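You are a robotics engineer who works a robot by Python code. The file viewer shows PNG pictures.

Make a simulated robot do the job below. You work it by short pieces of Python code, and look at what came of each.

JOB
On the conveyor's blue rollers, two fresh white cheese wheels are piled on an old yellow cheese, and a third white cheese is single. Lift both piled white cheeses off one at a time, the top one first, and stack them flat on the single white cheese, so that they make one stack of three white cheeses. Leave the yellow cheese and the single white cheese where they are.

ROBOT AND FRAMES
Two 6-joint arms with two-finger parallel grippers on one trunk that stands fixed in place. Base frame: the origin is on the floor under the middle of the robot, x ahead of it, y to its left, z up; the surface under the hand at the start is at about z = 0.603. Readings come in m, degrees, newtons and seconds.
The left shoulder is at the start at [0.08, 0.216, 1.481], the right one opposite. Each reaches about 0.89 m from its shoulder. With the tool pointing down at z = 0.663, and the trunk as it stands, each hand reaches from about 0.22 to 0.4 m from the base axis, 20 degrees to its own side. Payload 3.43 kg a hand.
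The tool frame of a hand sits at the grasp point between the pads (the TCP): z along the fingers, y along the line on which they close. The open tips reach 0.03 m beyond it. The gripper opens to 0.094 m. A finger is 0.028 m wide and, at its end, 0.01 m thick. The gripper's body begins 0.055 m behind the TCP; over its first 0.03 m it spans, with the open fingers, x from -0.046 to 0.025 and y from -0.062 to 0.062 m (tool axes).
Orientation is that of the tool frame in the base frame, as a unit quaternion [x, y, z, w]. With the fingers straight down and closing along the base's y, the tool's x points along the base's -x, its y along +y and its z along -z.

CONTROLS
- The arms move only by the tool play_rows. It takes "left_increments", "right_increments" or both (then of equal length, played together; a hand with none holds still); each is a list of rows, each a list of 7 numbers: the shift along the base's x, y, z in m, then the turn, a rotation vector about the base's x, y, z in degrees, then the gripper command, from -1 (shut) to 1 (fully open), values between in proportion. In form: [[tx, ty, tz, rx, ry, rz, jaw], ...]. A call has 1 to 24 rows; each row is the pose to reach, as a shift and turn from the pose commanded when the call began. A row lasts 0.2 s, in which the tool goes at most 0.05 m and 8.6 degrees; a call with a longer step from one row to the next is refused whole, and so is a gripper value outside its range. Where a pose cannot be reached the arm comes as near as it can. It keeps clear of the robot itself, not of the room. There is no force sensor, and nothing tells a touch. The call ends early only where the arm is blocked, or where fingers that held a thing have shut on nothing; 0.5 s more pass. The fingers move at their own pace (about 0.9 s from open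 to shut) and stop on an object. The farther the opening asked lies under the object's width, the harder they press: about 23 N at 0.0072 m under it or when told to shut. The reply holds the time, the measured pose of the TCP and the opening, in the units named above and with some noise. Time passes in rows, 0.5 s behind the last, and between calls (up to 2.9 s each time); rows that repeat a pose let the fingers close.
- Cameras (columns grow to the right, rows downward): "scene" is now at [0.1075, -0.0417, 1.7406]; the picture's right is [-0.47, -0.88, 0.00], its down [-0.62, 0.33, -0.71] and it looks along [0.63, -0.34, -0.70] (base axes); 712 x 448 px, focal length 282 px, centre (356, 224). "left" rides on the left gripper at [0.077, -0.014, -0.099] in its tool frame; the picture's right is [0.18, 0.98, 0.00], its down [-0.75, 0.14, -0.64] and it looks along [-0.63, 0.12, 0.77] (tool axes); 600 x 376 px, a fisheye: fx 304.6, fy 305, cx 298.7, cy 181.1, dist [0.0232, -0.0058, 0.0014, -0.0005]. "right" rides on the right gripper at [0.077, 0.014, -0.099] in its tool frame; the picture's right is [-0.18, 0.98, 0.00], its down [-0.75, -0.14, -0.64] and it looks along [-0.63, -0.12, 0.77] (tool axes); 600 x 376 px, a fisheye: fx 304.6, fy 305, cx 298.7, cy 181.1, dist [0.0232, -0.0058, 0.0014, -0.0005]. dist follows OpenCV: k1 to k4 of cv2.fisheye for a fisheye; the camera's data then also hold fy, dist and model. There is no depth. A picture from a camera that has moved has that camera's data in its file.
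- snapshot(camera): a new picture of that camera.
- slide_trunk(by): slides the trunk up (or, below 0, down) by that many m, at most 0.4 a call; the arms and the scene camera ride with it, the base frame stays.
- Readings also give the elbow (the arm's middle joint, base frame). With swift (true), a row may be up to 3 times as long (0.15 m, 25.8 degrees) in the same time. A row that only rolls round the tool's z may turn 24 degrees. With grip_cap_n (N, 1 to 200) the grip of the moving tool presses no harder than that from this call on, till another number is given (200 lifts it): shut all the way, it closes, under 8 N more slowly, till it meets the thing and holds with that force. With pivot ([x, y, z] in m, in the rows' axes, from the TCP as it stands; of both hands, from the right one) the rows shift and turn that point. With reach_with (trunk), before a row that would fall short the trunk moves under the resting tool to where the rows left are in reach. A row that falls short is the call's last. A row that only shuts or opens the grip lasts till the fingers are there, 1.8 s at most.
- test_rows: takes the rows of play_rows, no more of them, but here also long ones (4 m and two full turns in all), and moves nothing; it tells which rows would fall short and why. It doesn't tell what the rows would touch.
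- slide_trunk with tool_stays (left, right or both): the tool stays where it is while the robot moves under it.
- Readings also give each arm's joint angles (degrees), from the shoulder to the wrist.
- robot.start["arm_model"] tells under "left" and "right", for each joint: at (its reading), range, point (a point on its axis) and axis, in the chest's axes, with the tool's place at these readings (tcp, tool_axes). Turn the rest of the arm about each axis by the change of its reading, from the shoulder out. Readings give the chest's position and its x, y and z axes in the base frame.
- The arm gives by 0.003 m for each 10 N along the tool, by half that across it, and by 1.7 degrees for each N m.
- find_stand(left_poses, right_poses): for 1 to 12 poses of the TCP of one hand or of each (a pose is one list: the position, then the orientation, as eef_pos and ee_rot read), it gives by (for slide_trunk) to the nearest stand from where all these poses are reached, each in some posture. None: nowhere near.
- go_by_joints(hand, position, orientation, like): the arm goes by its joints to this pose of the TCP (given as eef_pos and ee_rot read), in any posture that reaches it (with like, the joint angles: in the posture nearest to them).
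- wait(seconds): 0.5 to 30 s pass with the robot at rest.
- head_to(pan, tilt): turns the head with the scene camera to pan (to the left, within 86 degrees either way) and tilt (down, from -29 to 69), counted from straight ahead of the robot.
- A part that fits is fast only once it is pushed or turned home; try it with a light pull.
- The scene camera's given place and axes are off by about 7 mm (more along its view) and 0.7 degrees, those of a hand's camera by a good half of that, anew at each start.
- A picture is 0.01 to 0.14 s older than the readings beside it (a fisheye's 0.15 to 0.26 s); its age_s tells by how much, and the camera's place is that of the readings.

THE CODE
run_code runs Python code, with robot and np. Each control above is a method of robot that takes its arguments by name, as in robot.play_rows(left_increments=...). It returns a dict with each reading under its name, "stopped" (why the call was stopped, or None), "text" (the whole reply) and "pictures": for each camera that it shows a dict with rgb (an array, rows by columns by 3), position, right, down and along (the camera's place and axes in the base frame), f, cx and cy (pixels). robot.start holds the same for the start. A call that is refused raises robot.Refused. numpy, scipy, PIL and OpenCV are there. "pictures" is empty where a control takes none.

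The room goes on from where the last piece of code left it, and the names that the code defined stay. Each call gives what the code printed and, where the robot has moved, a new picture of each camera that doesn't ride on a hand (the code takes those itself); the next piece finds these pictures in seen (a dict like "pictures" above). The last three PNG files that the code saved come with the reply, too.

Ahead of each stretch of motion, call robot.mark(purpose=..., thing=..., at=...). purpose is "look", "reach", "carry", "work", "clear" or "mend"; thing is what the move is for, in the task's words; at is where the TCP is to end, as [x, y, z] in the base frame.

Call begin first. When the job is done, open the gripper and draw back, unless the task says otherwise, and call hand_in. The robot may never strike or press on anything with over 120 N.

Request:
begin()

```text
The code runs in /workdir/runs/start0.
time_s: 0.0
left_eef_pos: [0.6827, 0.2153, 1.1694]
left_ee_rot: [-0.001, 1.0, 0.0, 0.001]
left_opening: 0.094
left_joint angles: [0.0, 49.5, 0.0, 65.7, 0.0, -115.2, 0.1]
left_elbow: [0.3802, 0.2188, 1.274]
right_eef_pos: [0.3434, -0.7769, 1.1629]
right_ee_rot: [0.0, 1.0, 0.0, 0.001]
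right_opening: 0.094
right_joint angles: [64.8, 52.4, 0.0, 58.3, 0.0, -110.8, -64.8]
right_elbow: [0.2137, -0.496, 1.2872]
trunk travel left (down, up): [-0.812, 0.028]
chest position: [0.0013, 0.0004, 1.4811]
chest axes: [[1.0, 0.0, -0.0003], [0.0, 1.0, 0.0001], [0.0003, -0.0001, 1.0]]
head pan, tilt: [-28.3, 44.6]
at 0 s; pictures: scene
```

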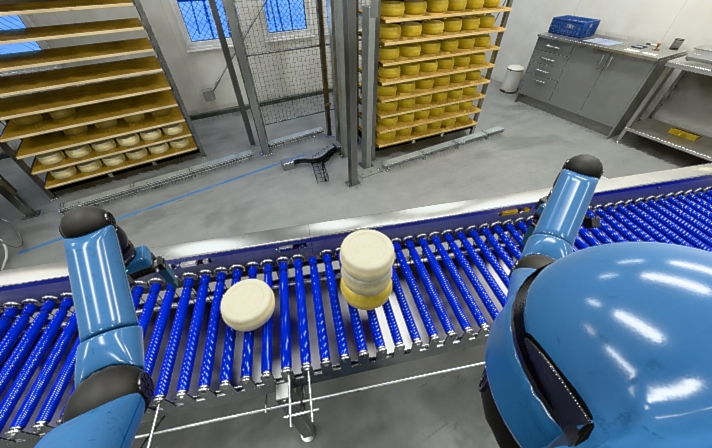

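```python
from PIL import Image
import cv2, json
s=robot.start
for k,v in s.items():
    if k not in('pictures',): print(k, v)
P={}
for c in ['scene','left','right']:
    r=robot.snapshot(camera=c)
    p=r['pictures'][c]; P[c]=p
    print(c,{k:v for k,v in p.items() if k!='rgb'})
Image.fromarray(P['scene']['rgb']).crop((190,200,430,360)).resize((1440,960),Image.BICUBIC).save('a.png')
Image.fromarray(P['left']['rgb']).resize((1200,752),Image.BICUBIC).save('l.png')
Image.fromarray(P['right']['rgb']).resize((1200,752),Image.BICUBIC).save('r.png')
```

```text
stopped None
text time_s: 0.0
left_eef_pos: [0.6827, 0.2153, 1.1694]
left_ee_rot: [-0.001, 1.0, 0.0, 0.001]
left_opening: 0.094
left_joint angles: [0.0, 49.5, 0.0, 65.7, 0.0, -115.2, 0.1]
left_elbow: [0.3802, 0.2188, 1.274]
right_eef_pos: [0.3434, -0.7769, 1.1629]
right_ee_rot: [0.0, 1.0, 0.0, 0.001]
right_opening: 0.094
right_joint angles: [64.8, 52.4, 0.0, 58.3, 0.0, -110.8, -64.8]
right_elbow: [0.2137, -0.496, 1.2872]
trunk travel left (down, up): [-0.812, 0.028]
chest position: [0.0013, 0.0004, 1.4811]
chest axes: [[1.0, 0.0, -0.0003], [0.0, 1.0, 0.0001], [0.0003, -0.0001, 1.0]]
head pan, tilt: [-28.3, 44.6]
time_s 0.0
left_eef_pos [0.6827, 0.2153, 1.1694]
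left_ee_rot [-0.001, 1.0, 0.0, 0.001]
left_opening 0.094
left_joint angles [0.0, 49.5, 0.0, 65.7, 0.0, -115.2, 0.1]
left_elbow [0.3802, 0.2188, 1.274]
right_eef_pos [0.3434, -0.7769, 1.1629]
right_ee_rot [0.0, 1.0, 0.0, 0.001]
right_opening 0.094
right_joint angles [64.8, 52.4, 0.0, 58.3, 0.0, -110.8, -64.8]
right_elbow [0.2137, -0.496, 1.2872]
trunk travel left (down, up) [-0.812, 0.028]
chest position [0.0013, 0.0004, 1.4811]
chest axes [[1.0, 0.0, -0.0003], [0.0, 1.0, 0.0001], [0.0003, -0.0001, 1.0]]
head pan, tilt [-28.3, 44.6]
arm_model {'left': {'at': [0.0, 49.47, 0.0, 65.75, 0.03, -115.17, 0.09], 'range': [[-107.0, 107.0], [-66.0, 124.0], [0.0, 0.0], [2.0, 147.0], [-164.0, 164.0], [-115.0, 115.0], [-172.0, 172.0]], 'point': [[0.0796, 0.2158, 0.1021], [0.0796, 0.2158, 0.0002], [0.1623, 0.2158, -0.0704], [0.3792, 0.2158, -0.2071], [0.4869, 0.2158, -0.1972], [0.6822, 0.2158, -0.1052], [0.6823, 0.2158, -0.1752]], 'axis': [[-0.0003, 0.0001, 1.0], [0.0, -1.0, 0.0001], [0.0, 0.0, 0.0], [0.0, -1.0, 0.0001], [-0.9045, -0.0001, -0.4264], [-0.0002, -1.0, 0.0007], [-0.0013, 0.0007, 1.0]], 'slides': [False, False, False, False, False, False, False], 'tcp': [0.6825, 0.2157, -0.3102], 'tool_axes': [[-1.0, -0.0013, -0.0013], [-0.0013, 1.0, -0.0007], [0.0013, -0.0007, -1.0]]}, 'right': {'at': [64.8, 52.44, 0.0, 58.33, 0.0, -110.77, -64.8], 'range': [[-107.0, 107.0], [-66.0, 124.0], [0.0, 0.0], [2.0, 147.0], [-164.0, 164.0], [-115.0, 115.0], [-172.0, 172.0]], 'point': [[0.0796, -0.2154, 0.1021], [0.0796, -0.2154, 0.0003], [0.1163, -0.2934, -0.066], [0.2116, -0.4958, -0.1913], [0.2576, -0.5937, -0.1898], [0.3436, -0.7764, -0.1131], [0.3436, -0.7764, -0.1831]], 'axis': [[0.0003, -0.0001, -1.0], [-0.9048, -0.4258, -0.0002], [0.0, 0.0, 0.0], [-0.9048, -0.4258, -0.0002], [0.398, -0.8459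, 0.3549], [-0.9048, -0.4258, -0.0002], [0.0003, -0.0002, -1.0]], 'slides': [False, False, False, False, False, False, False], 'tcp': [0.3436, -0.7764, -0.3181], 'tool_axes': [[-1.0, 0.0, -0.0003], [0.0, 1.0, -0.0002], [0.0003, -0.0002, -1.0]]}}
scene {'position': array([ 0.1075, -0.0417,  1.7406]), 'right': array([-0.4744, -0.8803,  0.    ]), 'down': array([-0.6185,  0.3333, -0.7116]), 'along': array([ 0.6264, -0.3376, -0.7026]), 'f': 282.4, 'cx': 356.0, 'cy': 224.0, 'age_s': 0.031}
left {'position': array([0.6058, 0.2008, 1.2703]), 'right': array([-1.849e-01,  9.828e-01, -2.000e-04]), 'down': array([0.7524, 0.1417, 0.6432]), 'along': array([ 0.6321,  0.1188, -0.7657]), 'f': 304.6, 'cx': 298.7, 'cy': 181.1, 'fy': 305.0, 'dist': array([ 0.0232, -0.0058,  0.0014, -0.0005]), 'model': 'fisheye', 'age_s': 0.234}
right {'position': array([ 0.2667, -0.7612,  1.2608]), 'right': array([ 1.835e-01,  9.830e-01, -2.000e-04]), 'down': array([ 0.7541, -0.1407,  0.6415]), 'along': array([ 0.6306, -0.1179, -0.7671]), 'f': 304.6, 'cx': 298.7, 'cy': 181.1, 'fy': 305.0, 'dist': array([ 0.0232, -0.0058,  0.0014, -0.0005]), 'model': 'fisheye', 'age_s': 0.239}
at 0 s; pictures: a.png, l.png, r.png
```

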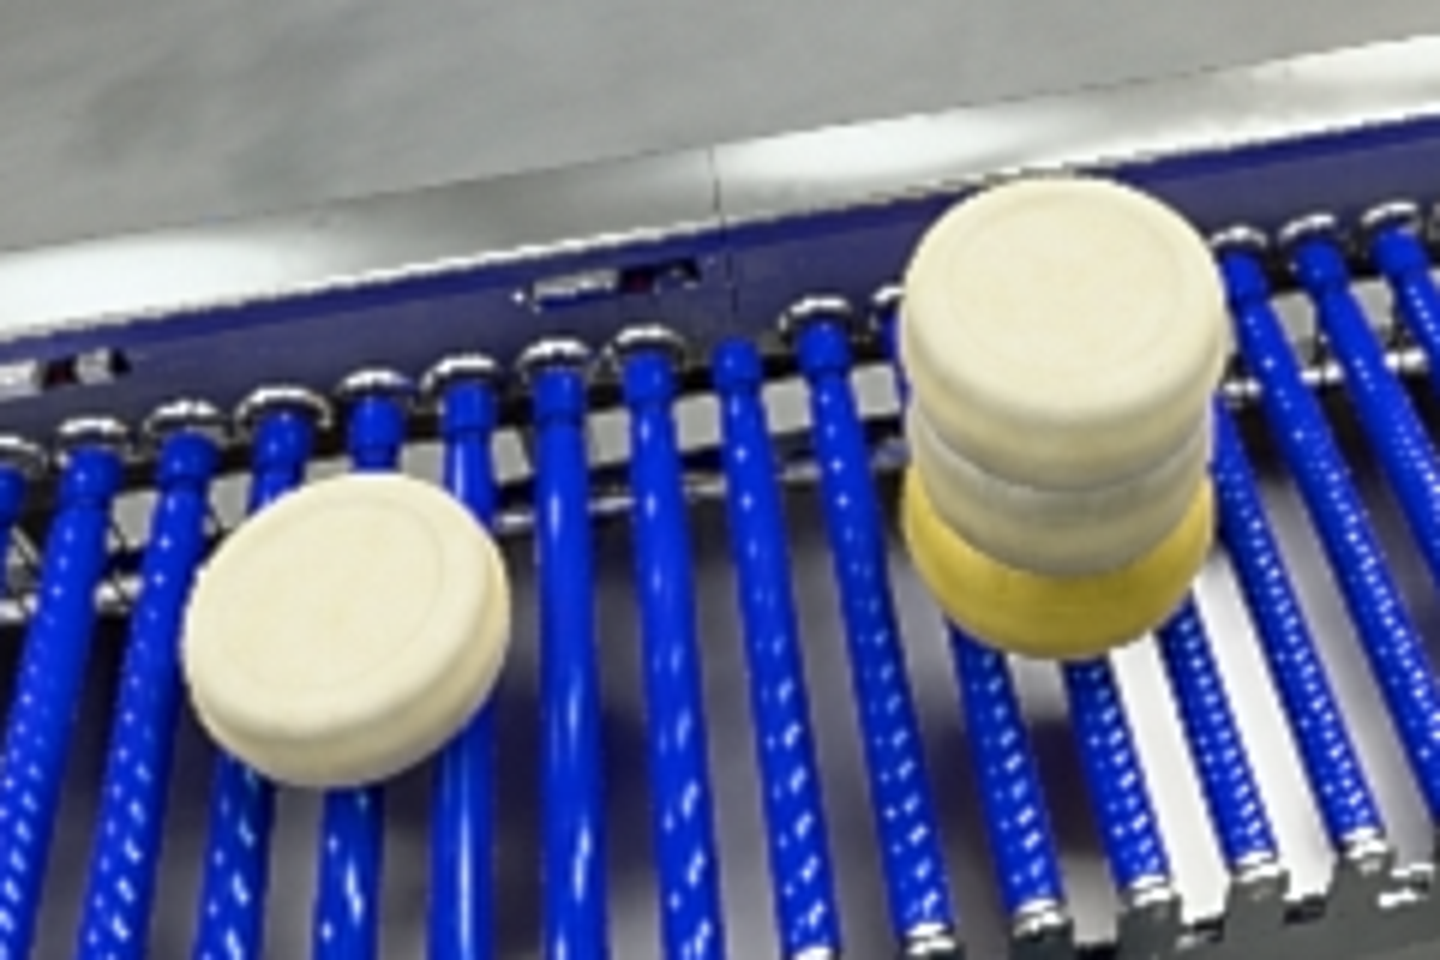

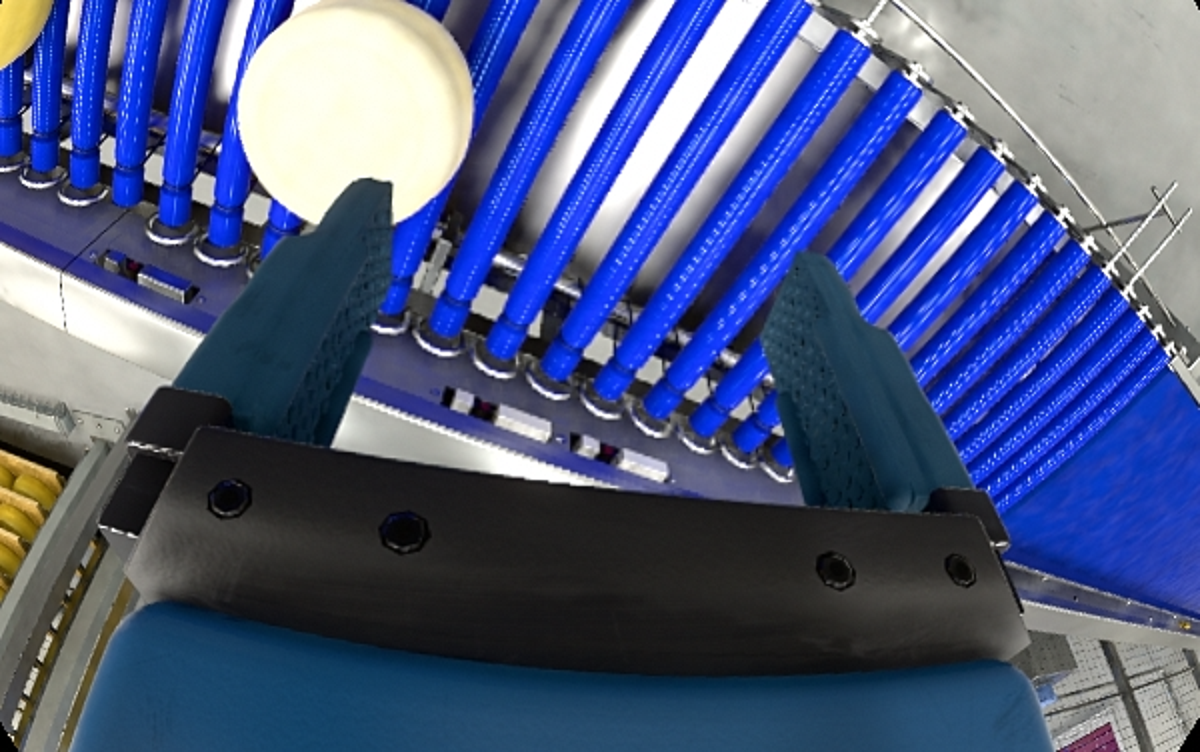

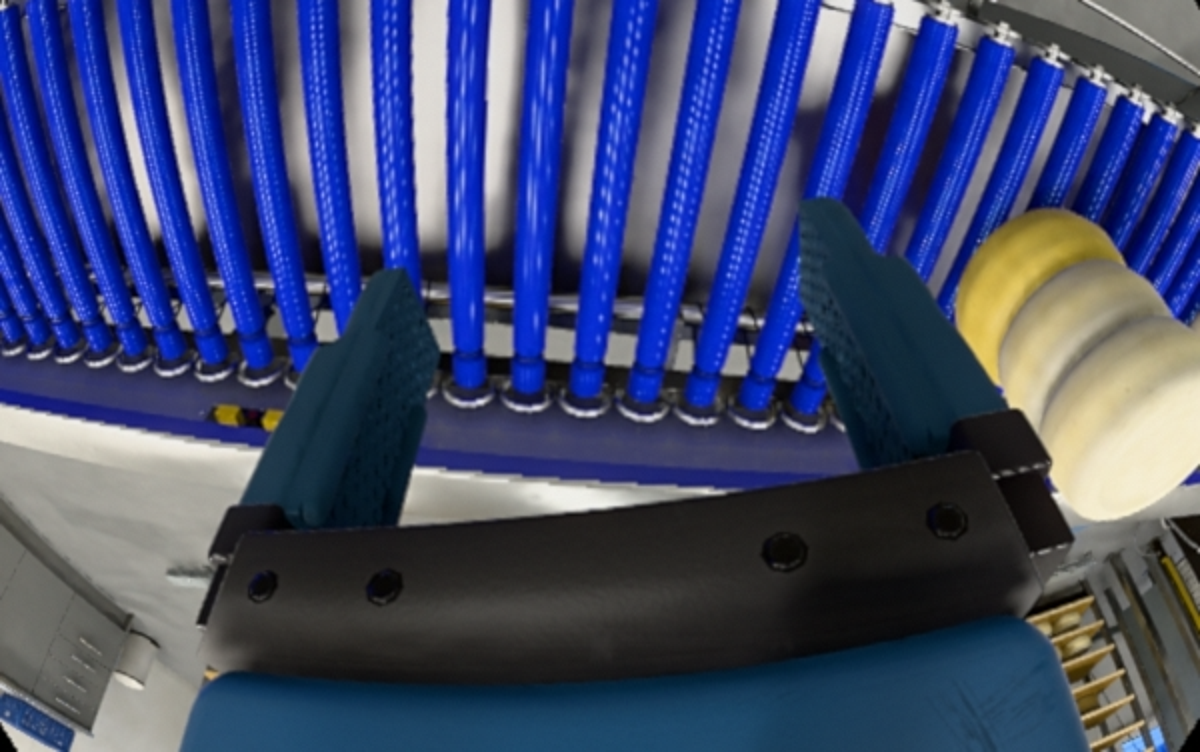

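```python
def ray(p,u,v):
    if p.get('model')=='fisheye':
        K=np.array([[p['f'],0,p['cx']],[0,p['fy'],p['cy']],[0,0,1]])
        xd=(u-p['cx'])/p['f']; yd=(v-p['cy'])/p['fy']; td=np.hypot(xd,yd); t=td; k=p['dist']
        for _ in range(20): t=td/(1+k[0]*t**2+k[1]*t**4+k[2]*t**6+k[3]*t**8)
        d=np.array([np.sin(t)*xd/max(td,1e-9),np.sin(t)*yd/max(td,1e-9),np.cos(t)])
    else:
        d=np.array([(u-p['cx'])/p['f'],(v-p['cy'])/p['f'],1.])
    w=d[0]*np.array(p['right'])+d[1]*np.array(p['down'])+d[2]*np.array(p['along'])
    return w/np.linalg.norm(w)
def proj(p,X):
    X=np.atleast_2d(X)-np.array(p['position'])
    x=X@np.array(p['right']);y=X@np.array(p['down']);z=X@np.array(p['along'])
    if p.get('model')=='fisheye':
        r=np.hypot(x,y);t=np.arctan2(r,z);k=p['dist']
        td=t*(1+k[0]*t**2+k[1]*t**4+k[2]*t**6+k[3]*t**8)
        return np.stack([p['cx']+p['f']*td*x/np.maximum(r,1e-9),p['cy']+p['fy']*td*y/np.maximum(r,1e-9)],1)
    return np.stack([p['cx']+p['f']*x/z,p['cy']+p['f']*y/z],1)
def tri(obs):
    A=np.zeros((3,3));b=np.zeros(3)
    for p,u,v in obs:
        d=ray(p,u,v);M=np.eye(3)-np.outer(d,d);A+=M;b+=M@np.array(p['position'])
    X=np.linalg.solve(A,b)
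    return X,[np.round(proj(p,X)[0]-[u,v],1) for p,u,v in obs]
def onz(p,u,v,z):
    d=ray(p,u,v);o=np.array(p['position']);return o+d*(z-o[2])/d[2]
S,L,R_=P['scene'],P['left'],P['right']
print('single top',tri([(S,190+335/6,200+600/6),(L,345/2,118/2)]))
print('pile top',tri([(S,190+1062/6,200+285/6),(R_,1165/2,440/2)]))
print('seam',tri([(S,190+722/6,200+228/6),(L,62/2,272/2)]))
print('roller w/o ring',tri([(S,190+738/6,200+345/6),(L,127/2,203/2)]))
Image.fromarray(S['rgb']).resize((1424,896),Image.BICUBIC).save('a.png')
Image.fromarray(R_['rgb']).crop((440,80,600,280)).resize((960,1200),Image.BICUBIC).save('r.png')
Image.fromarray(L['rgb']).crop((0,0,260,180)).resize((1300,900),Image.BICUBIC).save('l.png')
```

```text
single top (array([0.74881197, 0.049453  , 0.86033228]), [array([ 0.4, -1.8]), array([ 2.7, -3.2])])
pile top (array([ 0.6207731 , -0.35954829,  1.0342777 ]), [array([0.1, 0.7]), array([-0.2,  1.4])])
seam (array([ 0.89371815, -0.24986097,  0.89005988]), [array([-0.5, -1.9]), array([ 1.1, -4.3])])
roller w/o ring (array([ 0.88218217, -0.24516583,  0.7765462 ]), [array([-0.2, -1.6]), array([ 1.3, -3.1])])
at 0 s; pictures: a.png, r.png, l.png
```

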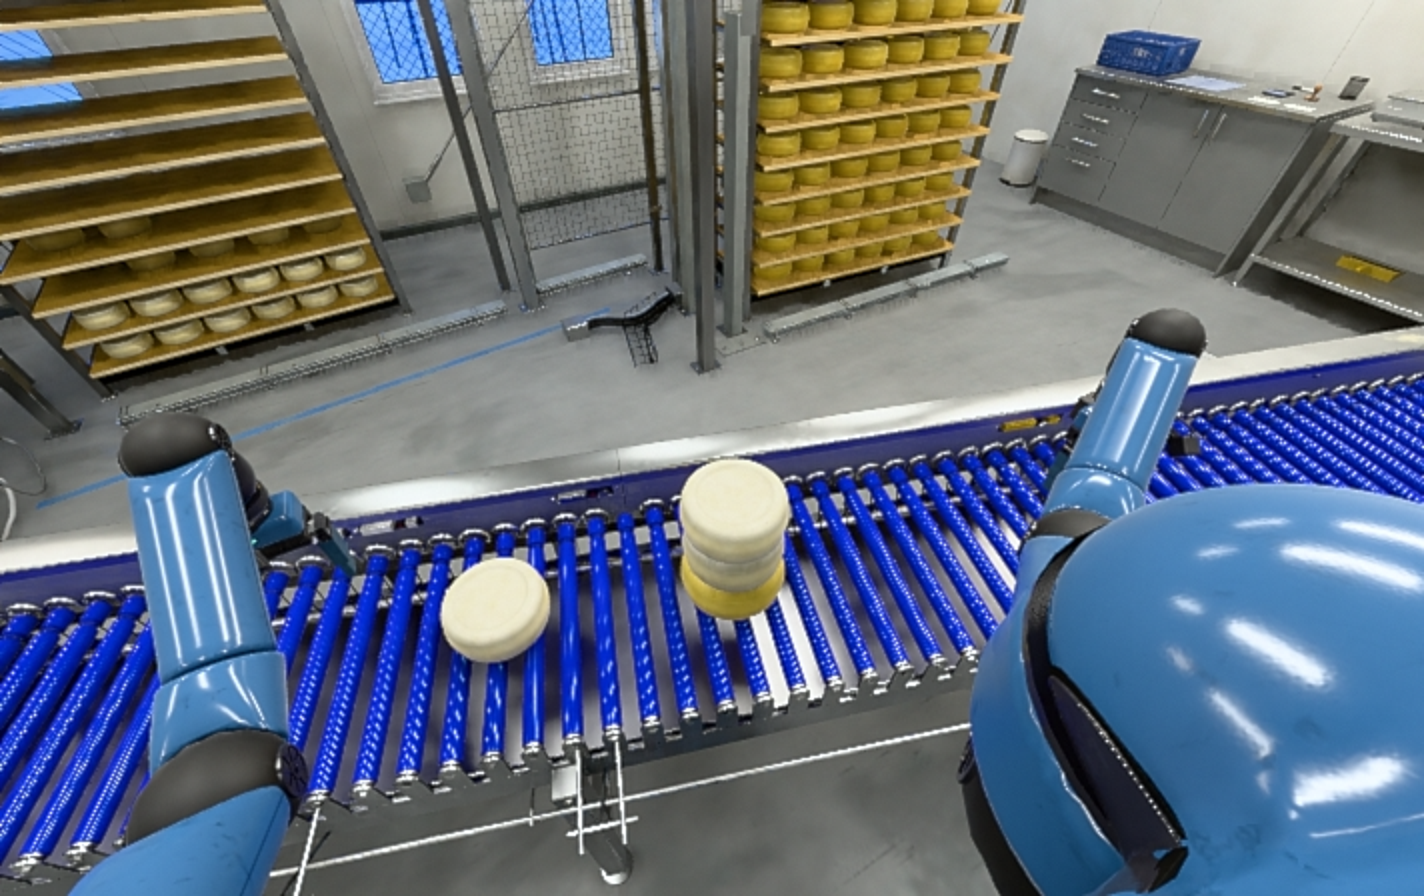

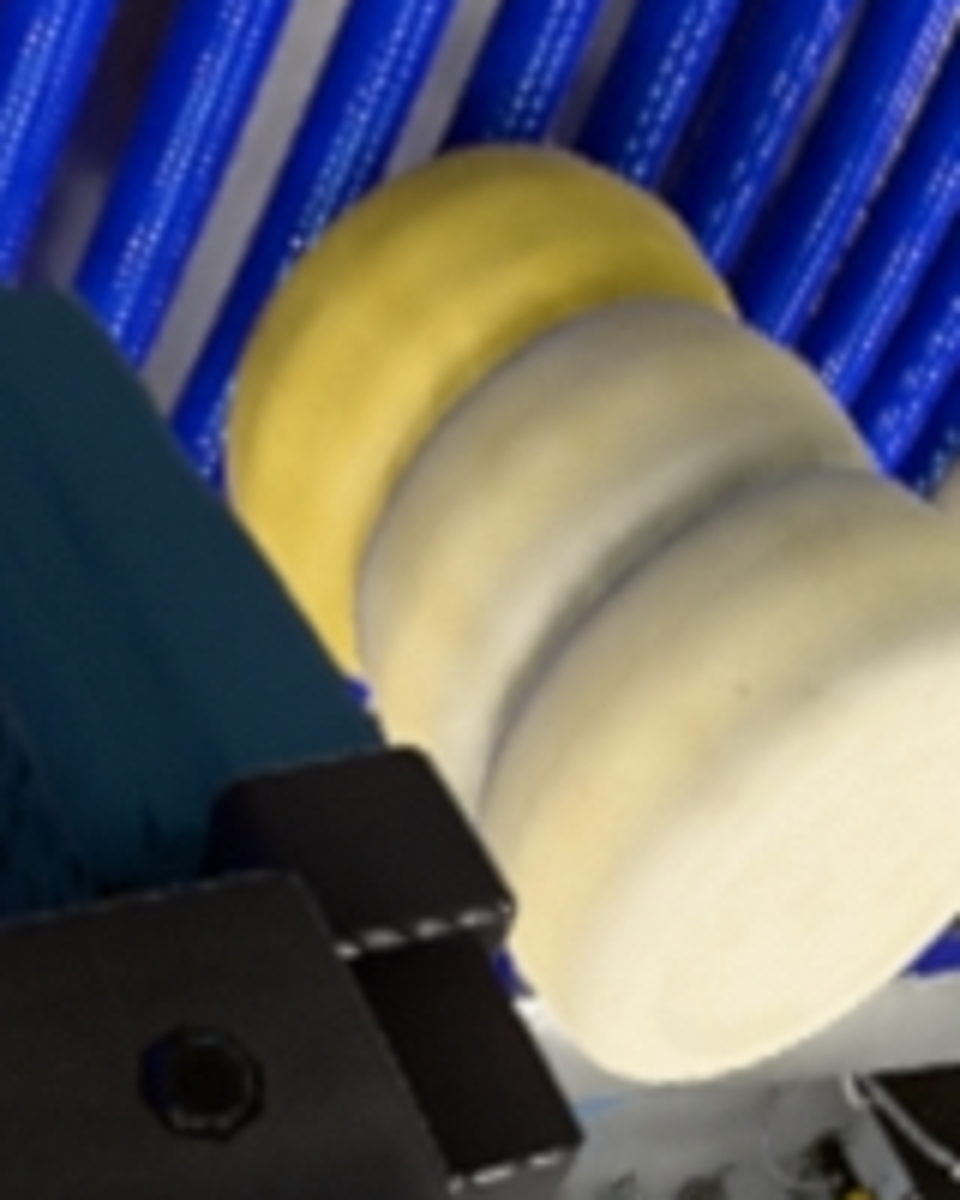

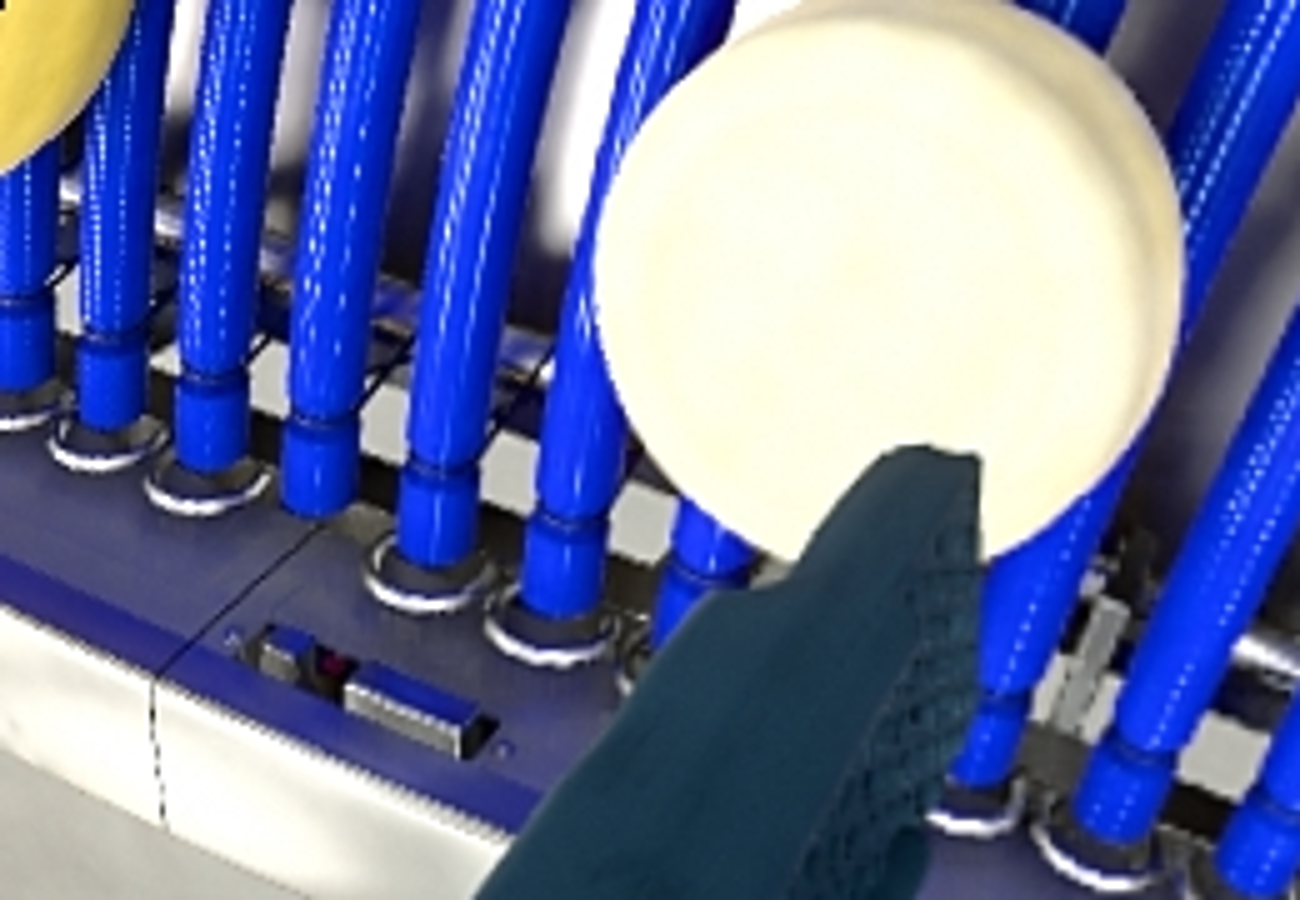

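```python
from scipy.spatial.transform import Rotation as Rot, Slerp
from scipy.optimize import least_squares
def avgsnap(c,n=6):
    ps=[robot.snapshot(camera=c) for _ in range(n)]
    p=dict(ps[0]['pictures'][c])
    p['rgb']=np.mean([q['pictures'][c]['rgb'].astype(float) for q in ps],0).round().astype(np.uint8)
    for k in('position','right','down','along'): p[k]=np.mean([q['pictures'][c][k] for q in ps],0)
    return p,ps[-1]
S0,r=avgsnap('scene');L0,r=avgsnap('left');R0,r=avgsnap('right')
print(r['text'])
def gam(a,g=0.55): return (255*(a/255.)**g).astype(np.uint8)
Image.fromarray(gam(L0['rgb'])).crop((60,70,260,240)).resize((1200,1020),Image.BICUBIC).save('l.png')
Image.fromarray(gam(L0['rgb'])).crop((340,110,540,280)).resize((1200,1020),Image.BICUBIC).save('r.png')
for n,(u,v),z in [('near edge',(315/2,797/2),.775),('near edge',(612/2,735/2),.775),('near edge',(938/2,658/2),.775),('rail',(340/2,518/2),.89),('rail',(620/2,476/2),.89),('rail',(1060/2,405/2),.89)]:
    print(n,onz(S0,u,v,z))
```

```text
taken
near edge [0.59581151 0.37006312 0.775     ]
near edge [ 0.46690845 -0.05292845  0.775     ]
near edge [ 0.31376847 -0.60669365  0.775     ]
rail [1.03490995 0.26325059 0.89      ]
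rail [ 0.88332584 -0.24652915  0.89      ]
rail [ 0.60754124 -1.22936091  0.89      ]
at 0 s; pictures: l.png, r.png
```

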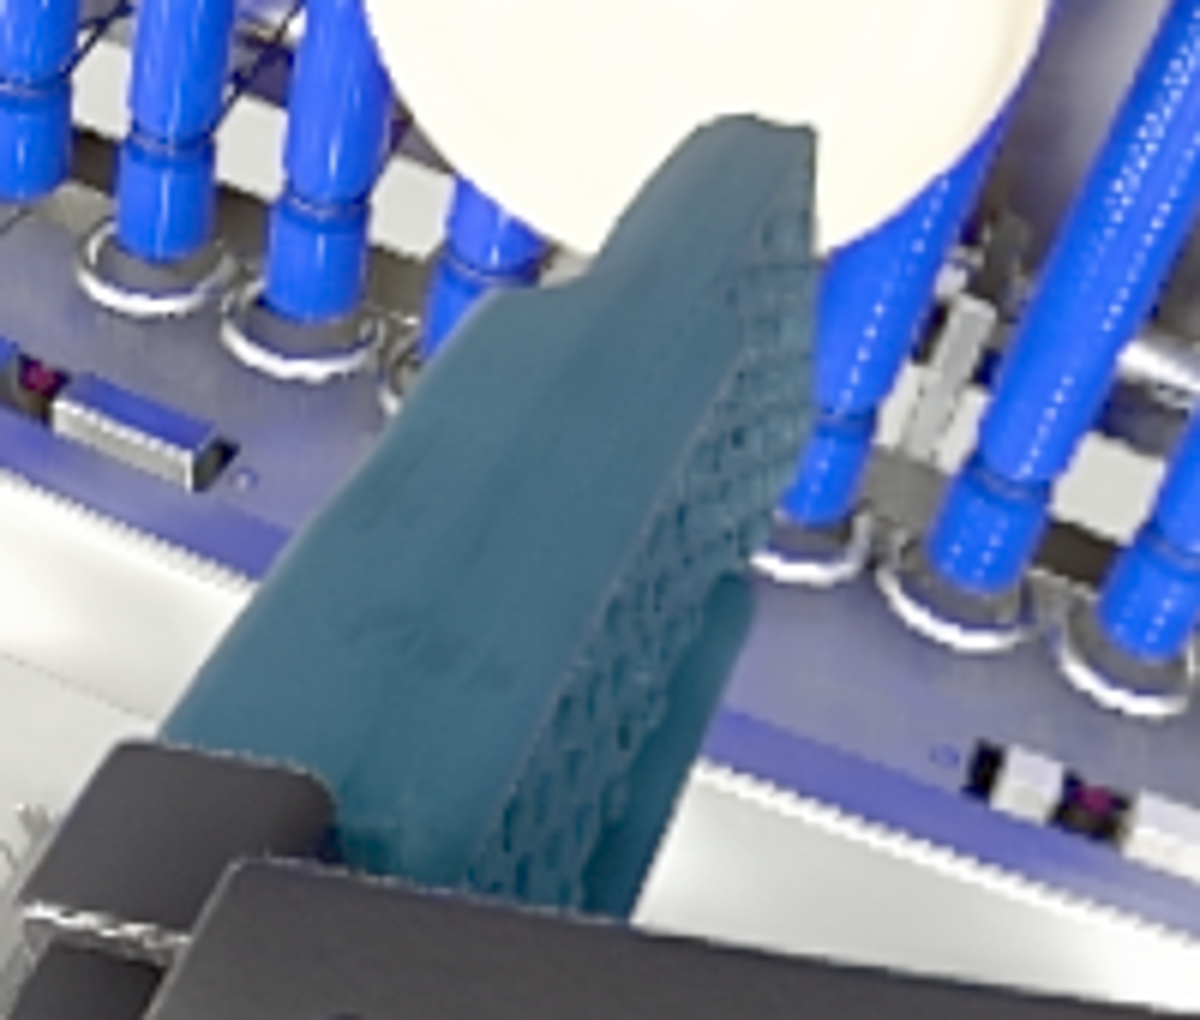

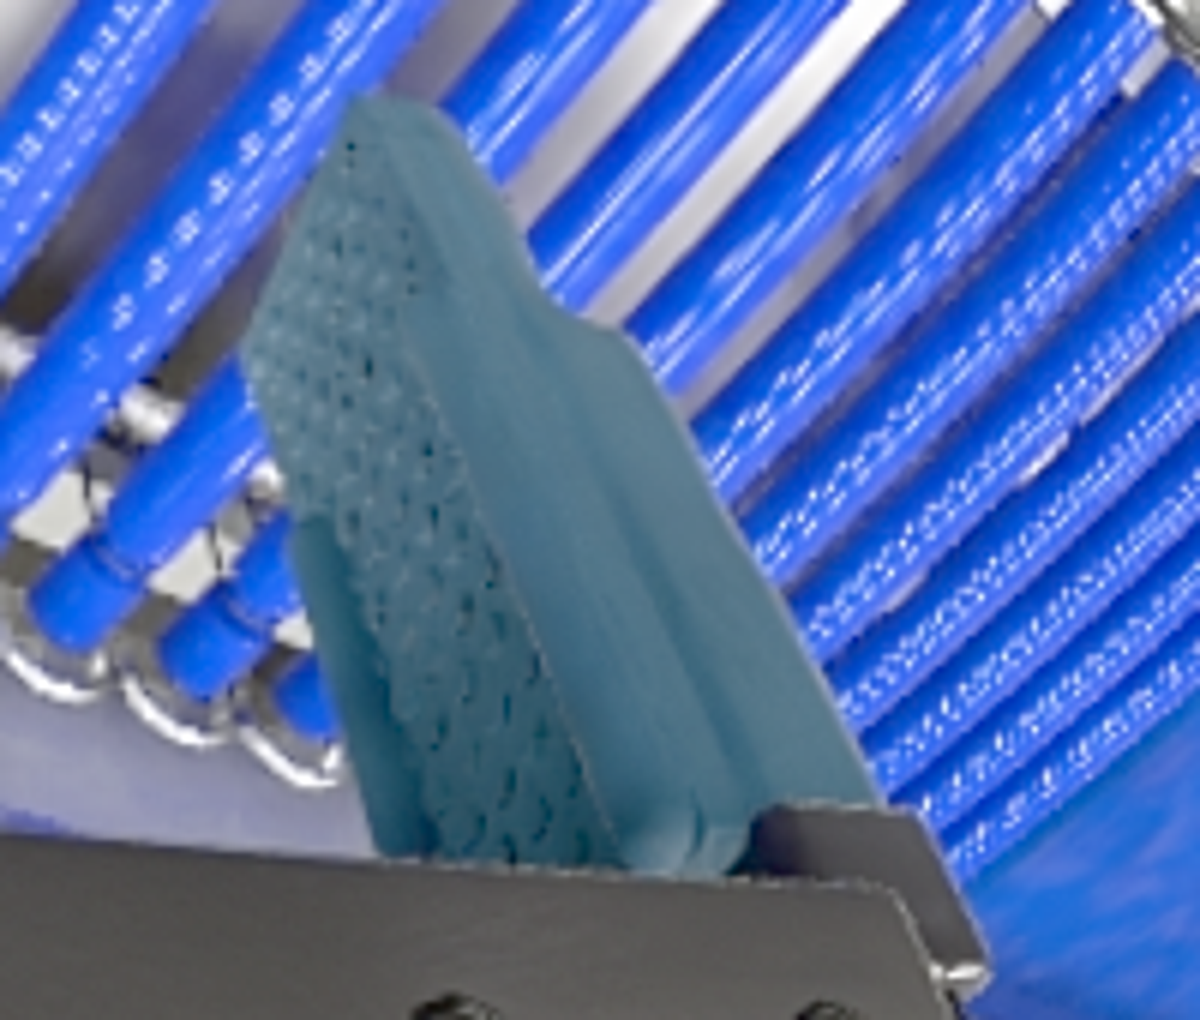

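```python
def tool(rd,h): return np.array(rd[h+'_eef_pos']),Rot.from_quat(rd[h+'_ee_rot'])
tp,tR=tool(robot.start,'left')
def ontool_y(p,u,v,y,tp,tR):
    o=tR.inv().apply(p['position']-tp);d=tR.inv().apply(ray(p,u,v));return o+d*(y-o[1])/d[1]
print(tR.inv().apply(L0['position']-tp))
for (u,v) in [(812,128),(815,420),(770,520),(740,280),(470,880),(590,880)]:
    print('A',np.round(ontool_y(L0,60+u/6-.5,70+v/6-.5,-.047,tp,tR),4))
for (u,v) in [(352,97),(243,350),(300,510),(400,290),(620,860),(440,850)]:
    print('B',np.round(ontool_y(L0,340+u/6-.5,110+v/6-.5,.047,tp,tR),4))
# wheel model: rounded cylinder with elliptical edge (a radial, b vertical)
def wheel_pts(c,Rr,H,a,b,nphi=120,nt=9):
    t=np.linspace(0,np.pi/2,nt)
    r=Rr-a+a*np.cos(t); z=H/2-b+b*np.sin(t)
    r=np.r_[r,r];z=np.r_[z,-z];ph=np.linspace(0,2*np.pi,nphi,endpoint=False)
    return np.stack([np.outer(r,np.cos(ph)).ravel(),np.outer(r,np.sin(ph)).ravel(),np.repeat(z,nphi)],1)+np.array(c)
from scipy.spatial import ConvexHull
def sil(p,pts):
    uv=proj(p,pts);h=ConvexHull(uv);return uv[h.vertices],h.equations
def overlay(p,polys,box,sc,fn,pts=None,g=1.0):
    im=np.array(Image.fromarray(gam(p['rgb'],g)).crop(box).resize(((box[2]-box[0])*sc,(box[3]-box[1])*sc),Image.BICUBIC))
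    cols=[(255,0,0),(0,255,0),(255,0,255),(0,255,255),(255,128,0)]
    for i,q in enumerate(polys):
        cv2.polylines(im,[np.round(((q+.5-box[:2])*sc-.5)*16).astype(np.int32)],True,cols[i%5],1,cv2.LINE_AA,4)
    if pts is not None:
        for q in pts: cv2.circle(im,tuple(int(x) for x in np.round((q+.5-box[:2])*sc-.5)),2,(0,0,0),-1)
    Image.fromarray(im).save(fn)
W=[wheel_pts(c,Rr,H,.025,.03) for c,Rr,H in [((.749,.049,.82),.09,.08),((.62,-.36,.995),.09,.08),((.62,-.36,.915),.09,.08),((.62,-.36,.83),.1,.09)]]
overlay(S0,[sil(S0,w)[0] for w in W],(190,200,430,360),6,'a.png')
overlay(L0,[sil(L0,w)[0] for w in W],(0,0,260,180),5,'l.png')
overlay(R0,[sil(R0,w)[0] for w in W],(440,80,600,280),6,'r.png')
```

```text
[ 0.07672689 -0.01434637 -0.10105363]
A [ 0.0241 -0.047   0.0101]
A [ 0.0001 -0.047   0.0108]
A [-0.0006 -0.047  -0.0011]
A [ 0.0208 -0.047  -0.0056]
A [ 0.0145 -0.047  -0.0498]
A [ 0.0017 -0.047  -0.0378]
B [0.0156 0.047  0.0268]
B [-0.0117  0.047   0.0274]
B [-0.011   0.047   0.0053]
B [0.0107 0.047  0.0062]
B [ 0.0092  0.047  -0.0455]
B [-0.007   0.047  -0.0323]
at 0 s; pictures: a.png, l.png, r.png
```

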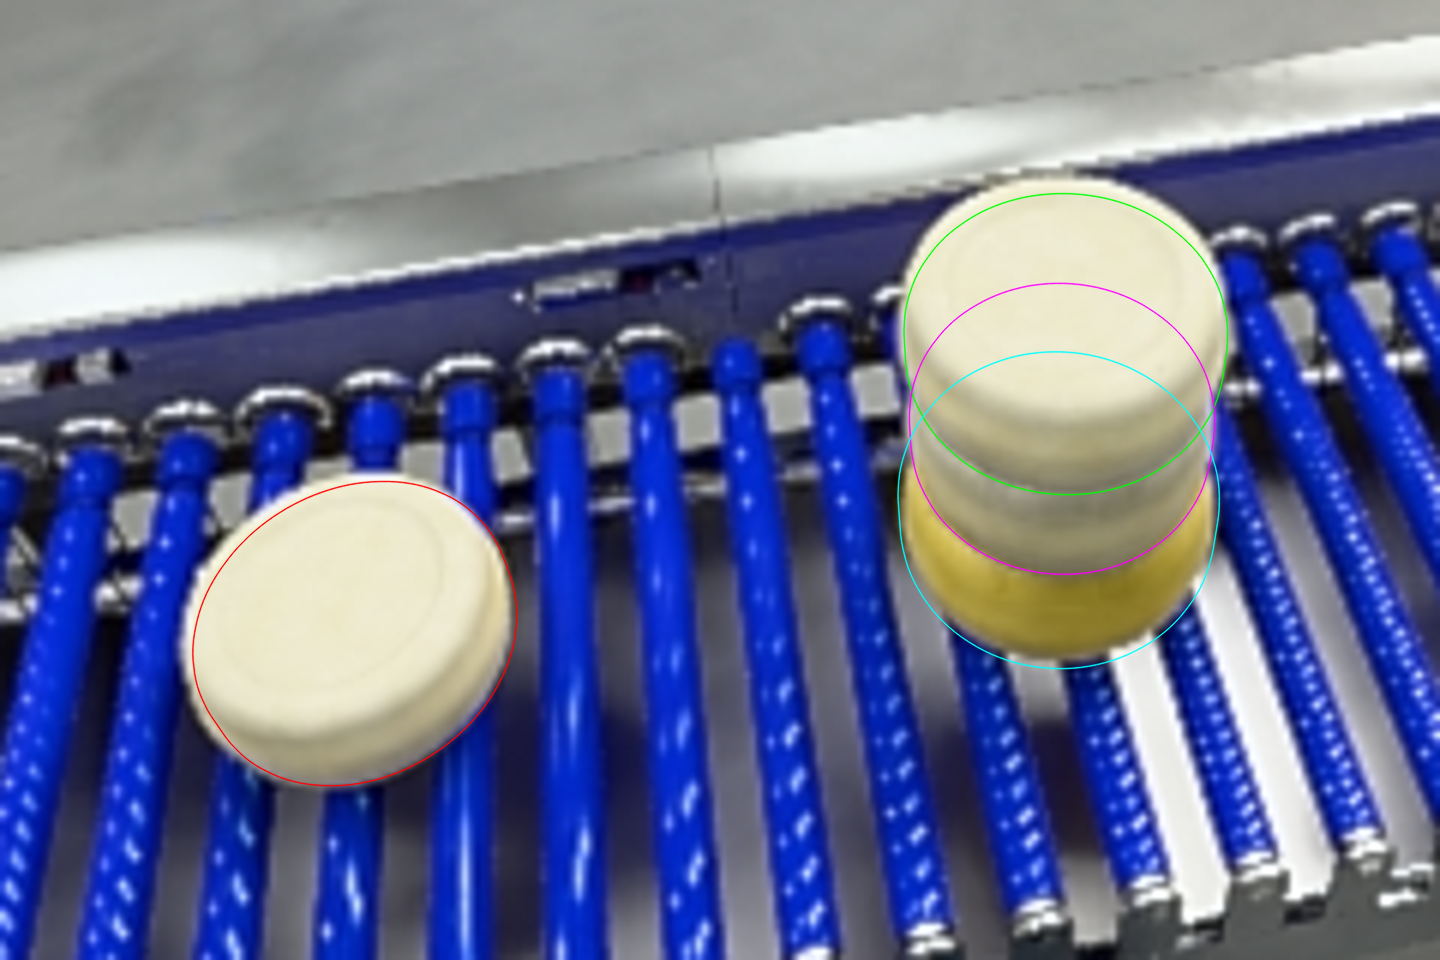

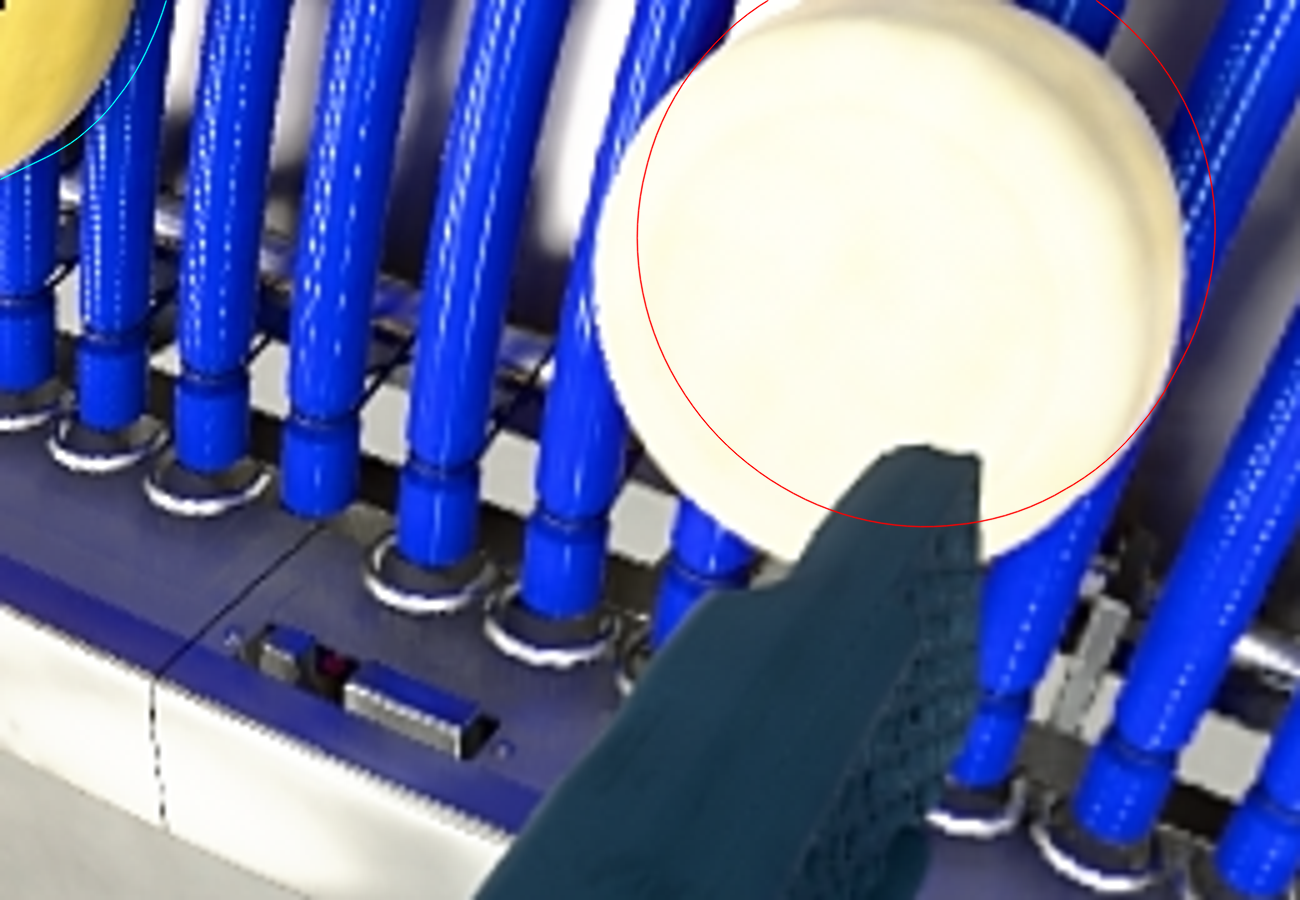

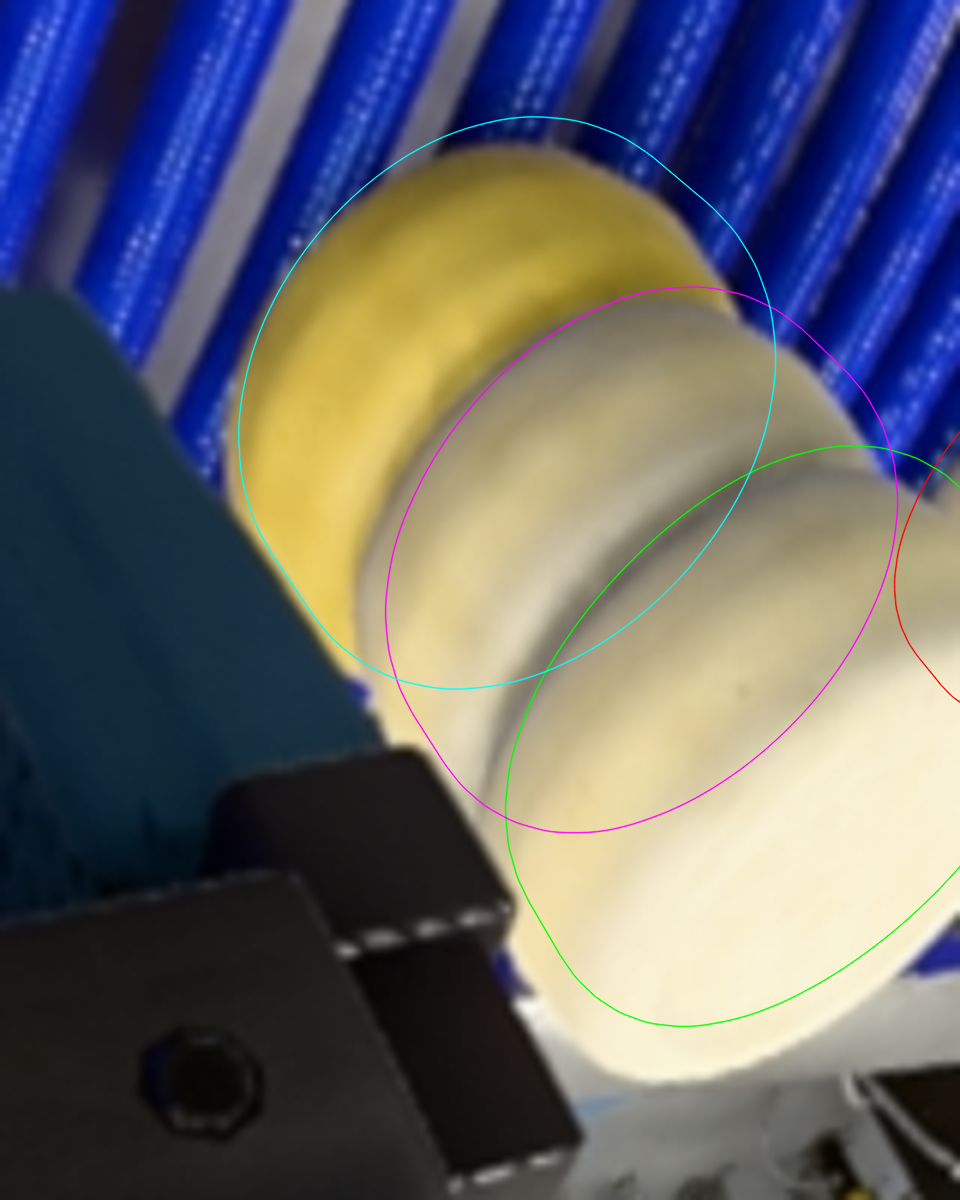

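```python
AM=robot.start['arm_model']
def fk(h,q,cz):
    m=AM[h];Rm=np.eye(3);t=np.zeros(3);pts=[]
    for i in range(7):
        pt=np.array(m['point'][i]);pts.append(Rm@pt+t)
        ax=np.array(m['axis'][i])
        if np.linalg.norm(ax)<.5: continue
        Ri=Rot.from_rotvec(ax/np.linalg.norm(ax)*np.radians(q[i]-m['at'][i])).as_matrix()
        t=t+Rm@(pt-Ri@pt);Rm=Rm@Ri
    off=np.array([.0013,.0004,cz])
    return Rm@np.array(m['tcp'])+t+off,Rot.from_matrix(Rm@np.array(m['tool_axes']).T),np.array(pts)+off
IDX=[0,1,3,4,5,6]
def ik(h,p,Rr,cz,q0):
    m=AM[h];lo=np.array(m['range'])[IDX,0];hi=np.array(m['range'])[IDX,1]
    def f(x):
        q=np.zeros(7);q[IDX]=x;pp,RR,_=fk(h,q,cz)
        return np.r_[(pp-p)*1000,(RR*Rr.inv()).as_rotvec()*200]
    s=least_squares(f,np.clip(np.array(q0)[IDX],lo+.01,hi-.01),bounds=(lo,hi),max_nfev=40)
    q=np.zeros(7);q[IDX]=s.x;return q,np.linalg.norm(s.fun)
def hand_R(phi,th):
    # phi: direction from wheel centre to hand; th: fingers' dip below horizontal; camera on top
    e=np.array([np.cos(np.radians(phi)),np.sin(np.radians(phi)),0]);t=np.radians(th)
    z=-e*np.cos(t)+np.array([0,0,-np.sin(t)]);x=-e*np.sin(t)+np.array([0,0,np.cos(t)])
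    return Rot.from_matrix(np.stack([x,np.cross(z,x),z],1)),e
TIP=np.array([.012,0,.029])
def hand_pose(c,phi,th,d,flip=False):
    Rr,e=hand_R(phi,th);p=np.array(c)+e*d-Rr.apply(TIP)
    if flip: Rr=Rr*Rot.from_euler('z',180,degrees=True)
    return p,Rr
q0={h:np.array(robot.start[h+'_joint angles']) for h in('left','right')}
np.set_printoptions(precision=4,suppress=True,linewidth=160)
pile=np.array([.625,-.36,1.0]);tgt=np.array([.755,.045,.90])
for flip in(False,True):
  for cz in(1.35,1.25):
    print('flip',flip,'cz',cz)
    for nm,c,pl,pr in[('pile',pile,100,-110),('pile',pile,90,-110),('pile2',pile-[0,0,.08],100,-110),('tgt',tgt,108,-102),('tgt',tgt,100,-100)]:
        out=[]
        for h,ph in(('left',pl),('right',pr)):
            p,Rr=hand_pose(c,ph,35,.077,flip)
            best=None
            for j7 in(-120,0,120):
                qq=q0[h].copy();qq[0]=0;qq[6]=j7;qq[5]=-80
                q,e=ik(h,p,Rr,cz,qq)
                if best is None or e<best[1]-.1: best=(q,e)
            out.append(f"{h} {ph} {np.round(best[0][IDX])} e{best[1]:.0f}")
        print(nm,*out)
```

```text
flip False cz 1.35
pile left 100 [-32.  41.  61.  43. -65. 126.] e0 right -110 [  42.   46.   51.   55. -112.   83.] e0
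pile left 90 [-29.  50.  42.  51. -68. 110.] e0 right -110 [  42.   46.   51.   55. -112.   83.] e0
pile2 left 100 [-32.  42.  44.  49. -54. 113.] e0 right -110 [  42.   50.   28. -129.  101. -112.] e0
tgt left 108 [   9.   49.   26. -123.   74.  -97.] e0 right -102 [   1.   56.   12. -121.   67. -102.] e10
tgt left 100 [   9.   57.   12. -123.   73. -106.] e21 right -100 [   1.   56.   12. -121.   68. -103.] e16
flip False cz 1.25
pile left 100 [-32.  45.  71.  39. -76. 136.] e0 right -110 [  42.   47.   65.   63. -115.   98.] e22
pile left 90 [-29.  52.  57.  47. -79. 122.] e0 right -110 [  42.   47.   65.   63. -115.   98.] e22
pile2 left 100 [-32.  41.  63.  42. -67. 128.] e0 right -110 [  42.   46.   55.   56. -114.   86.] e0
tgt left 108 [  9.  44.  55.  54. -88. 102.] e0 right -102 [  1.  49.  45.  54. -83. 100.] e0
tgt left 100 [  9.  55.  33.  55. -88.  89.] e0 right -100 [  1.  52.  39.  55. -83.  96.] e0
flip True cz 1.35
pile left 100 [-32.  41.  61.  43. -65. -54.] e0 right -110 [  42.   46.   51.   55. -112.  -97.] e0
pile left 90 [-29.  50.  42.  51. -68. -70.] e0 right -110 [  42.   46.   51.   55. -112.  -97.] e0
pile2 left 100 [-32.  42.  44.  49. -54. -67.] e0 right -110 [  42.   50.   28.   51. -101. -112.] e0
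tgt left 108 [  9.  49.  26.  57. -74. -97.] e0 right -102 [   1.   56.   12.   59.  -67. -102.] e10
tgt left 100 [   9.   57.   12.   57.  -73. -106.] e21 right -100 [   1.   56.   12.   59.  -68. -103.] e16
flip True cz 1.25
pile left 100 [-32.  45.  71.  39. -76. -44.] e0 right -110 [  42.   47.   65.   63. -115.  -82.] e22
pile left 90 [-29.  52.  57.  47. -79. -58.] e0 right -110 [  42.   47.   65.   63. -115.  -82.] e22
pile2 left 100 [-32.  41.  63.  42. -67. -52.] e0 right -110 [  42.   46.   55.   56. -114.  -94.] e0
tgt left 108 [  9.  44.  55.  54. -88. -78.] e0 right -102 [  1.  49.  45.  54. -83. -80.] e0
tgt left 100 [  9.  55.  33.  55. -88. -91.] e0 right -100 [  1.  52.  39.  55. -83. -84.] e0
at 0 s; pictures: none, as the robot has not moved
```

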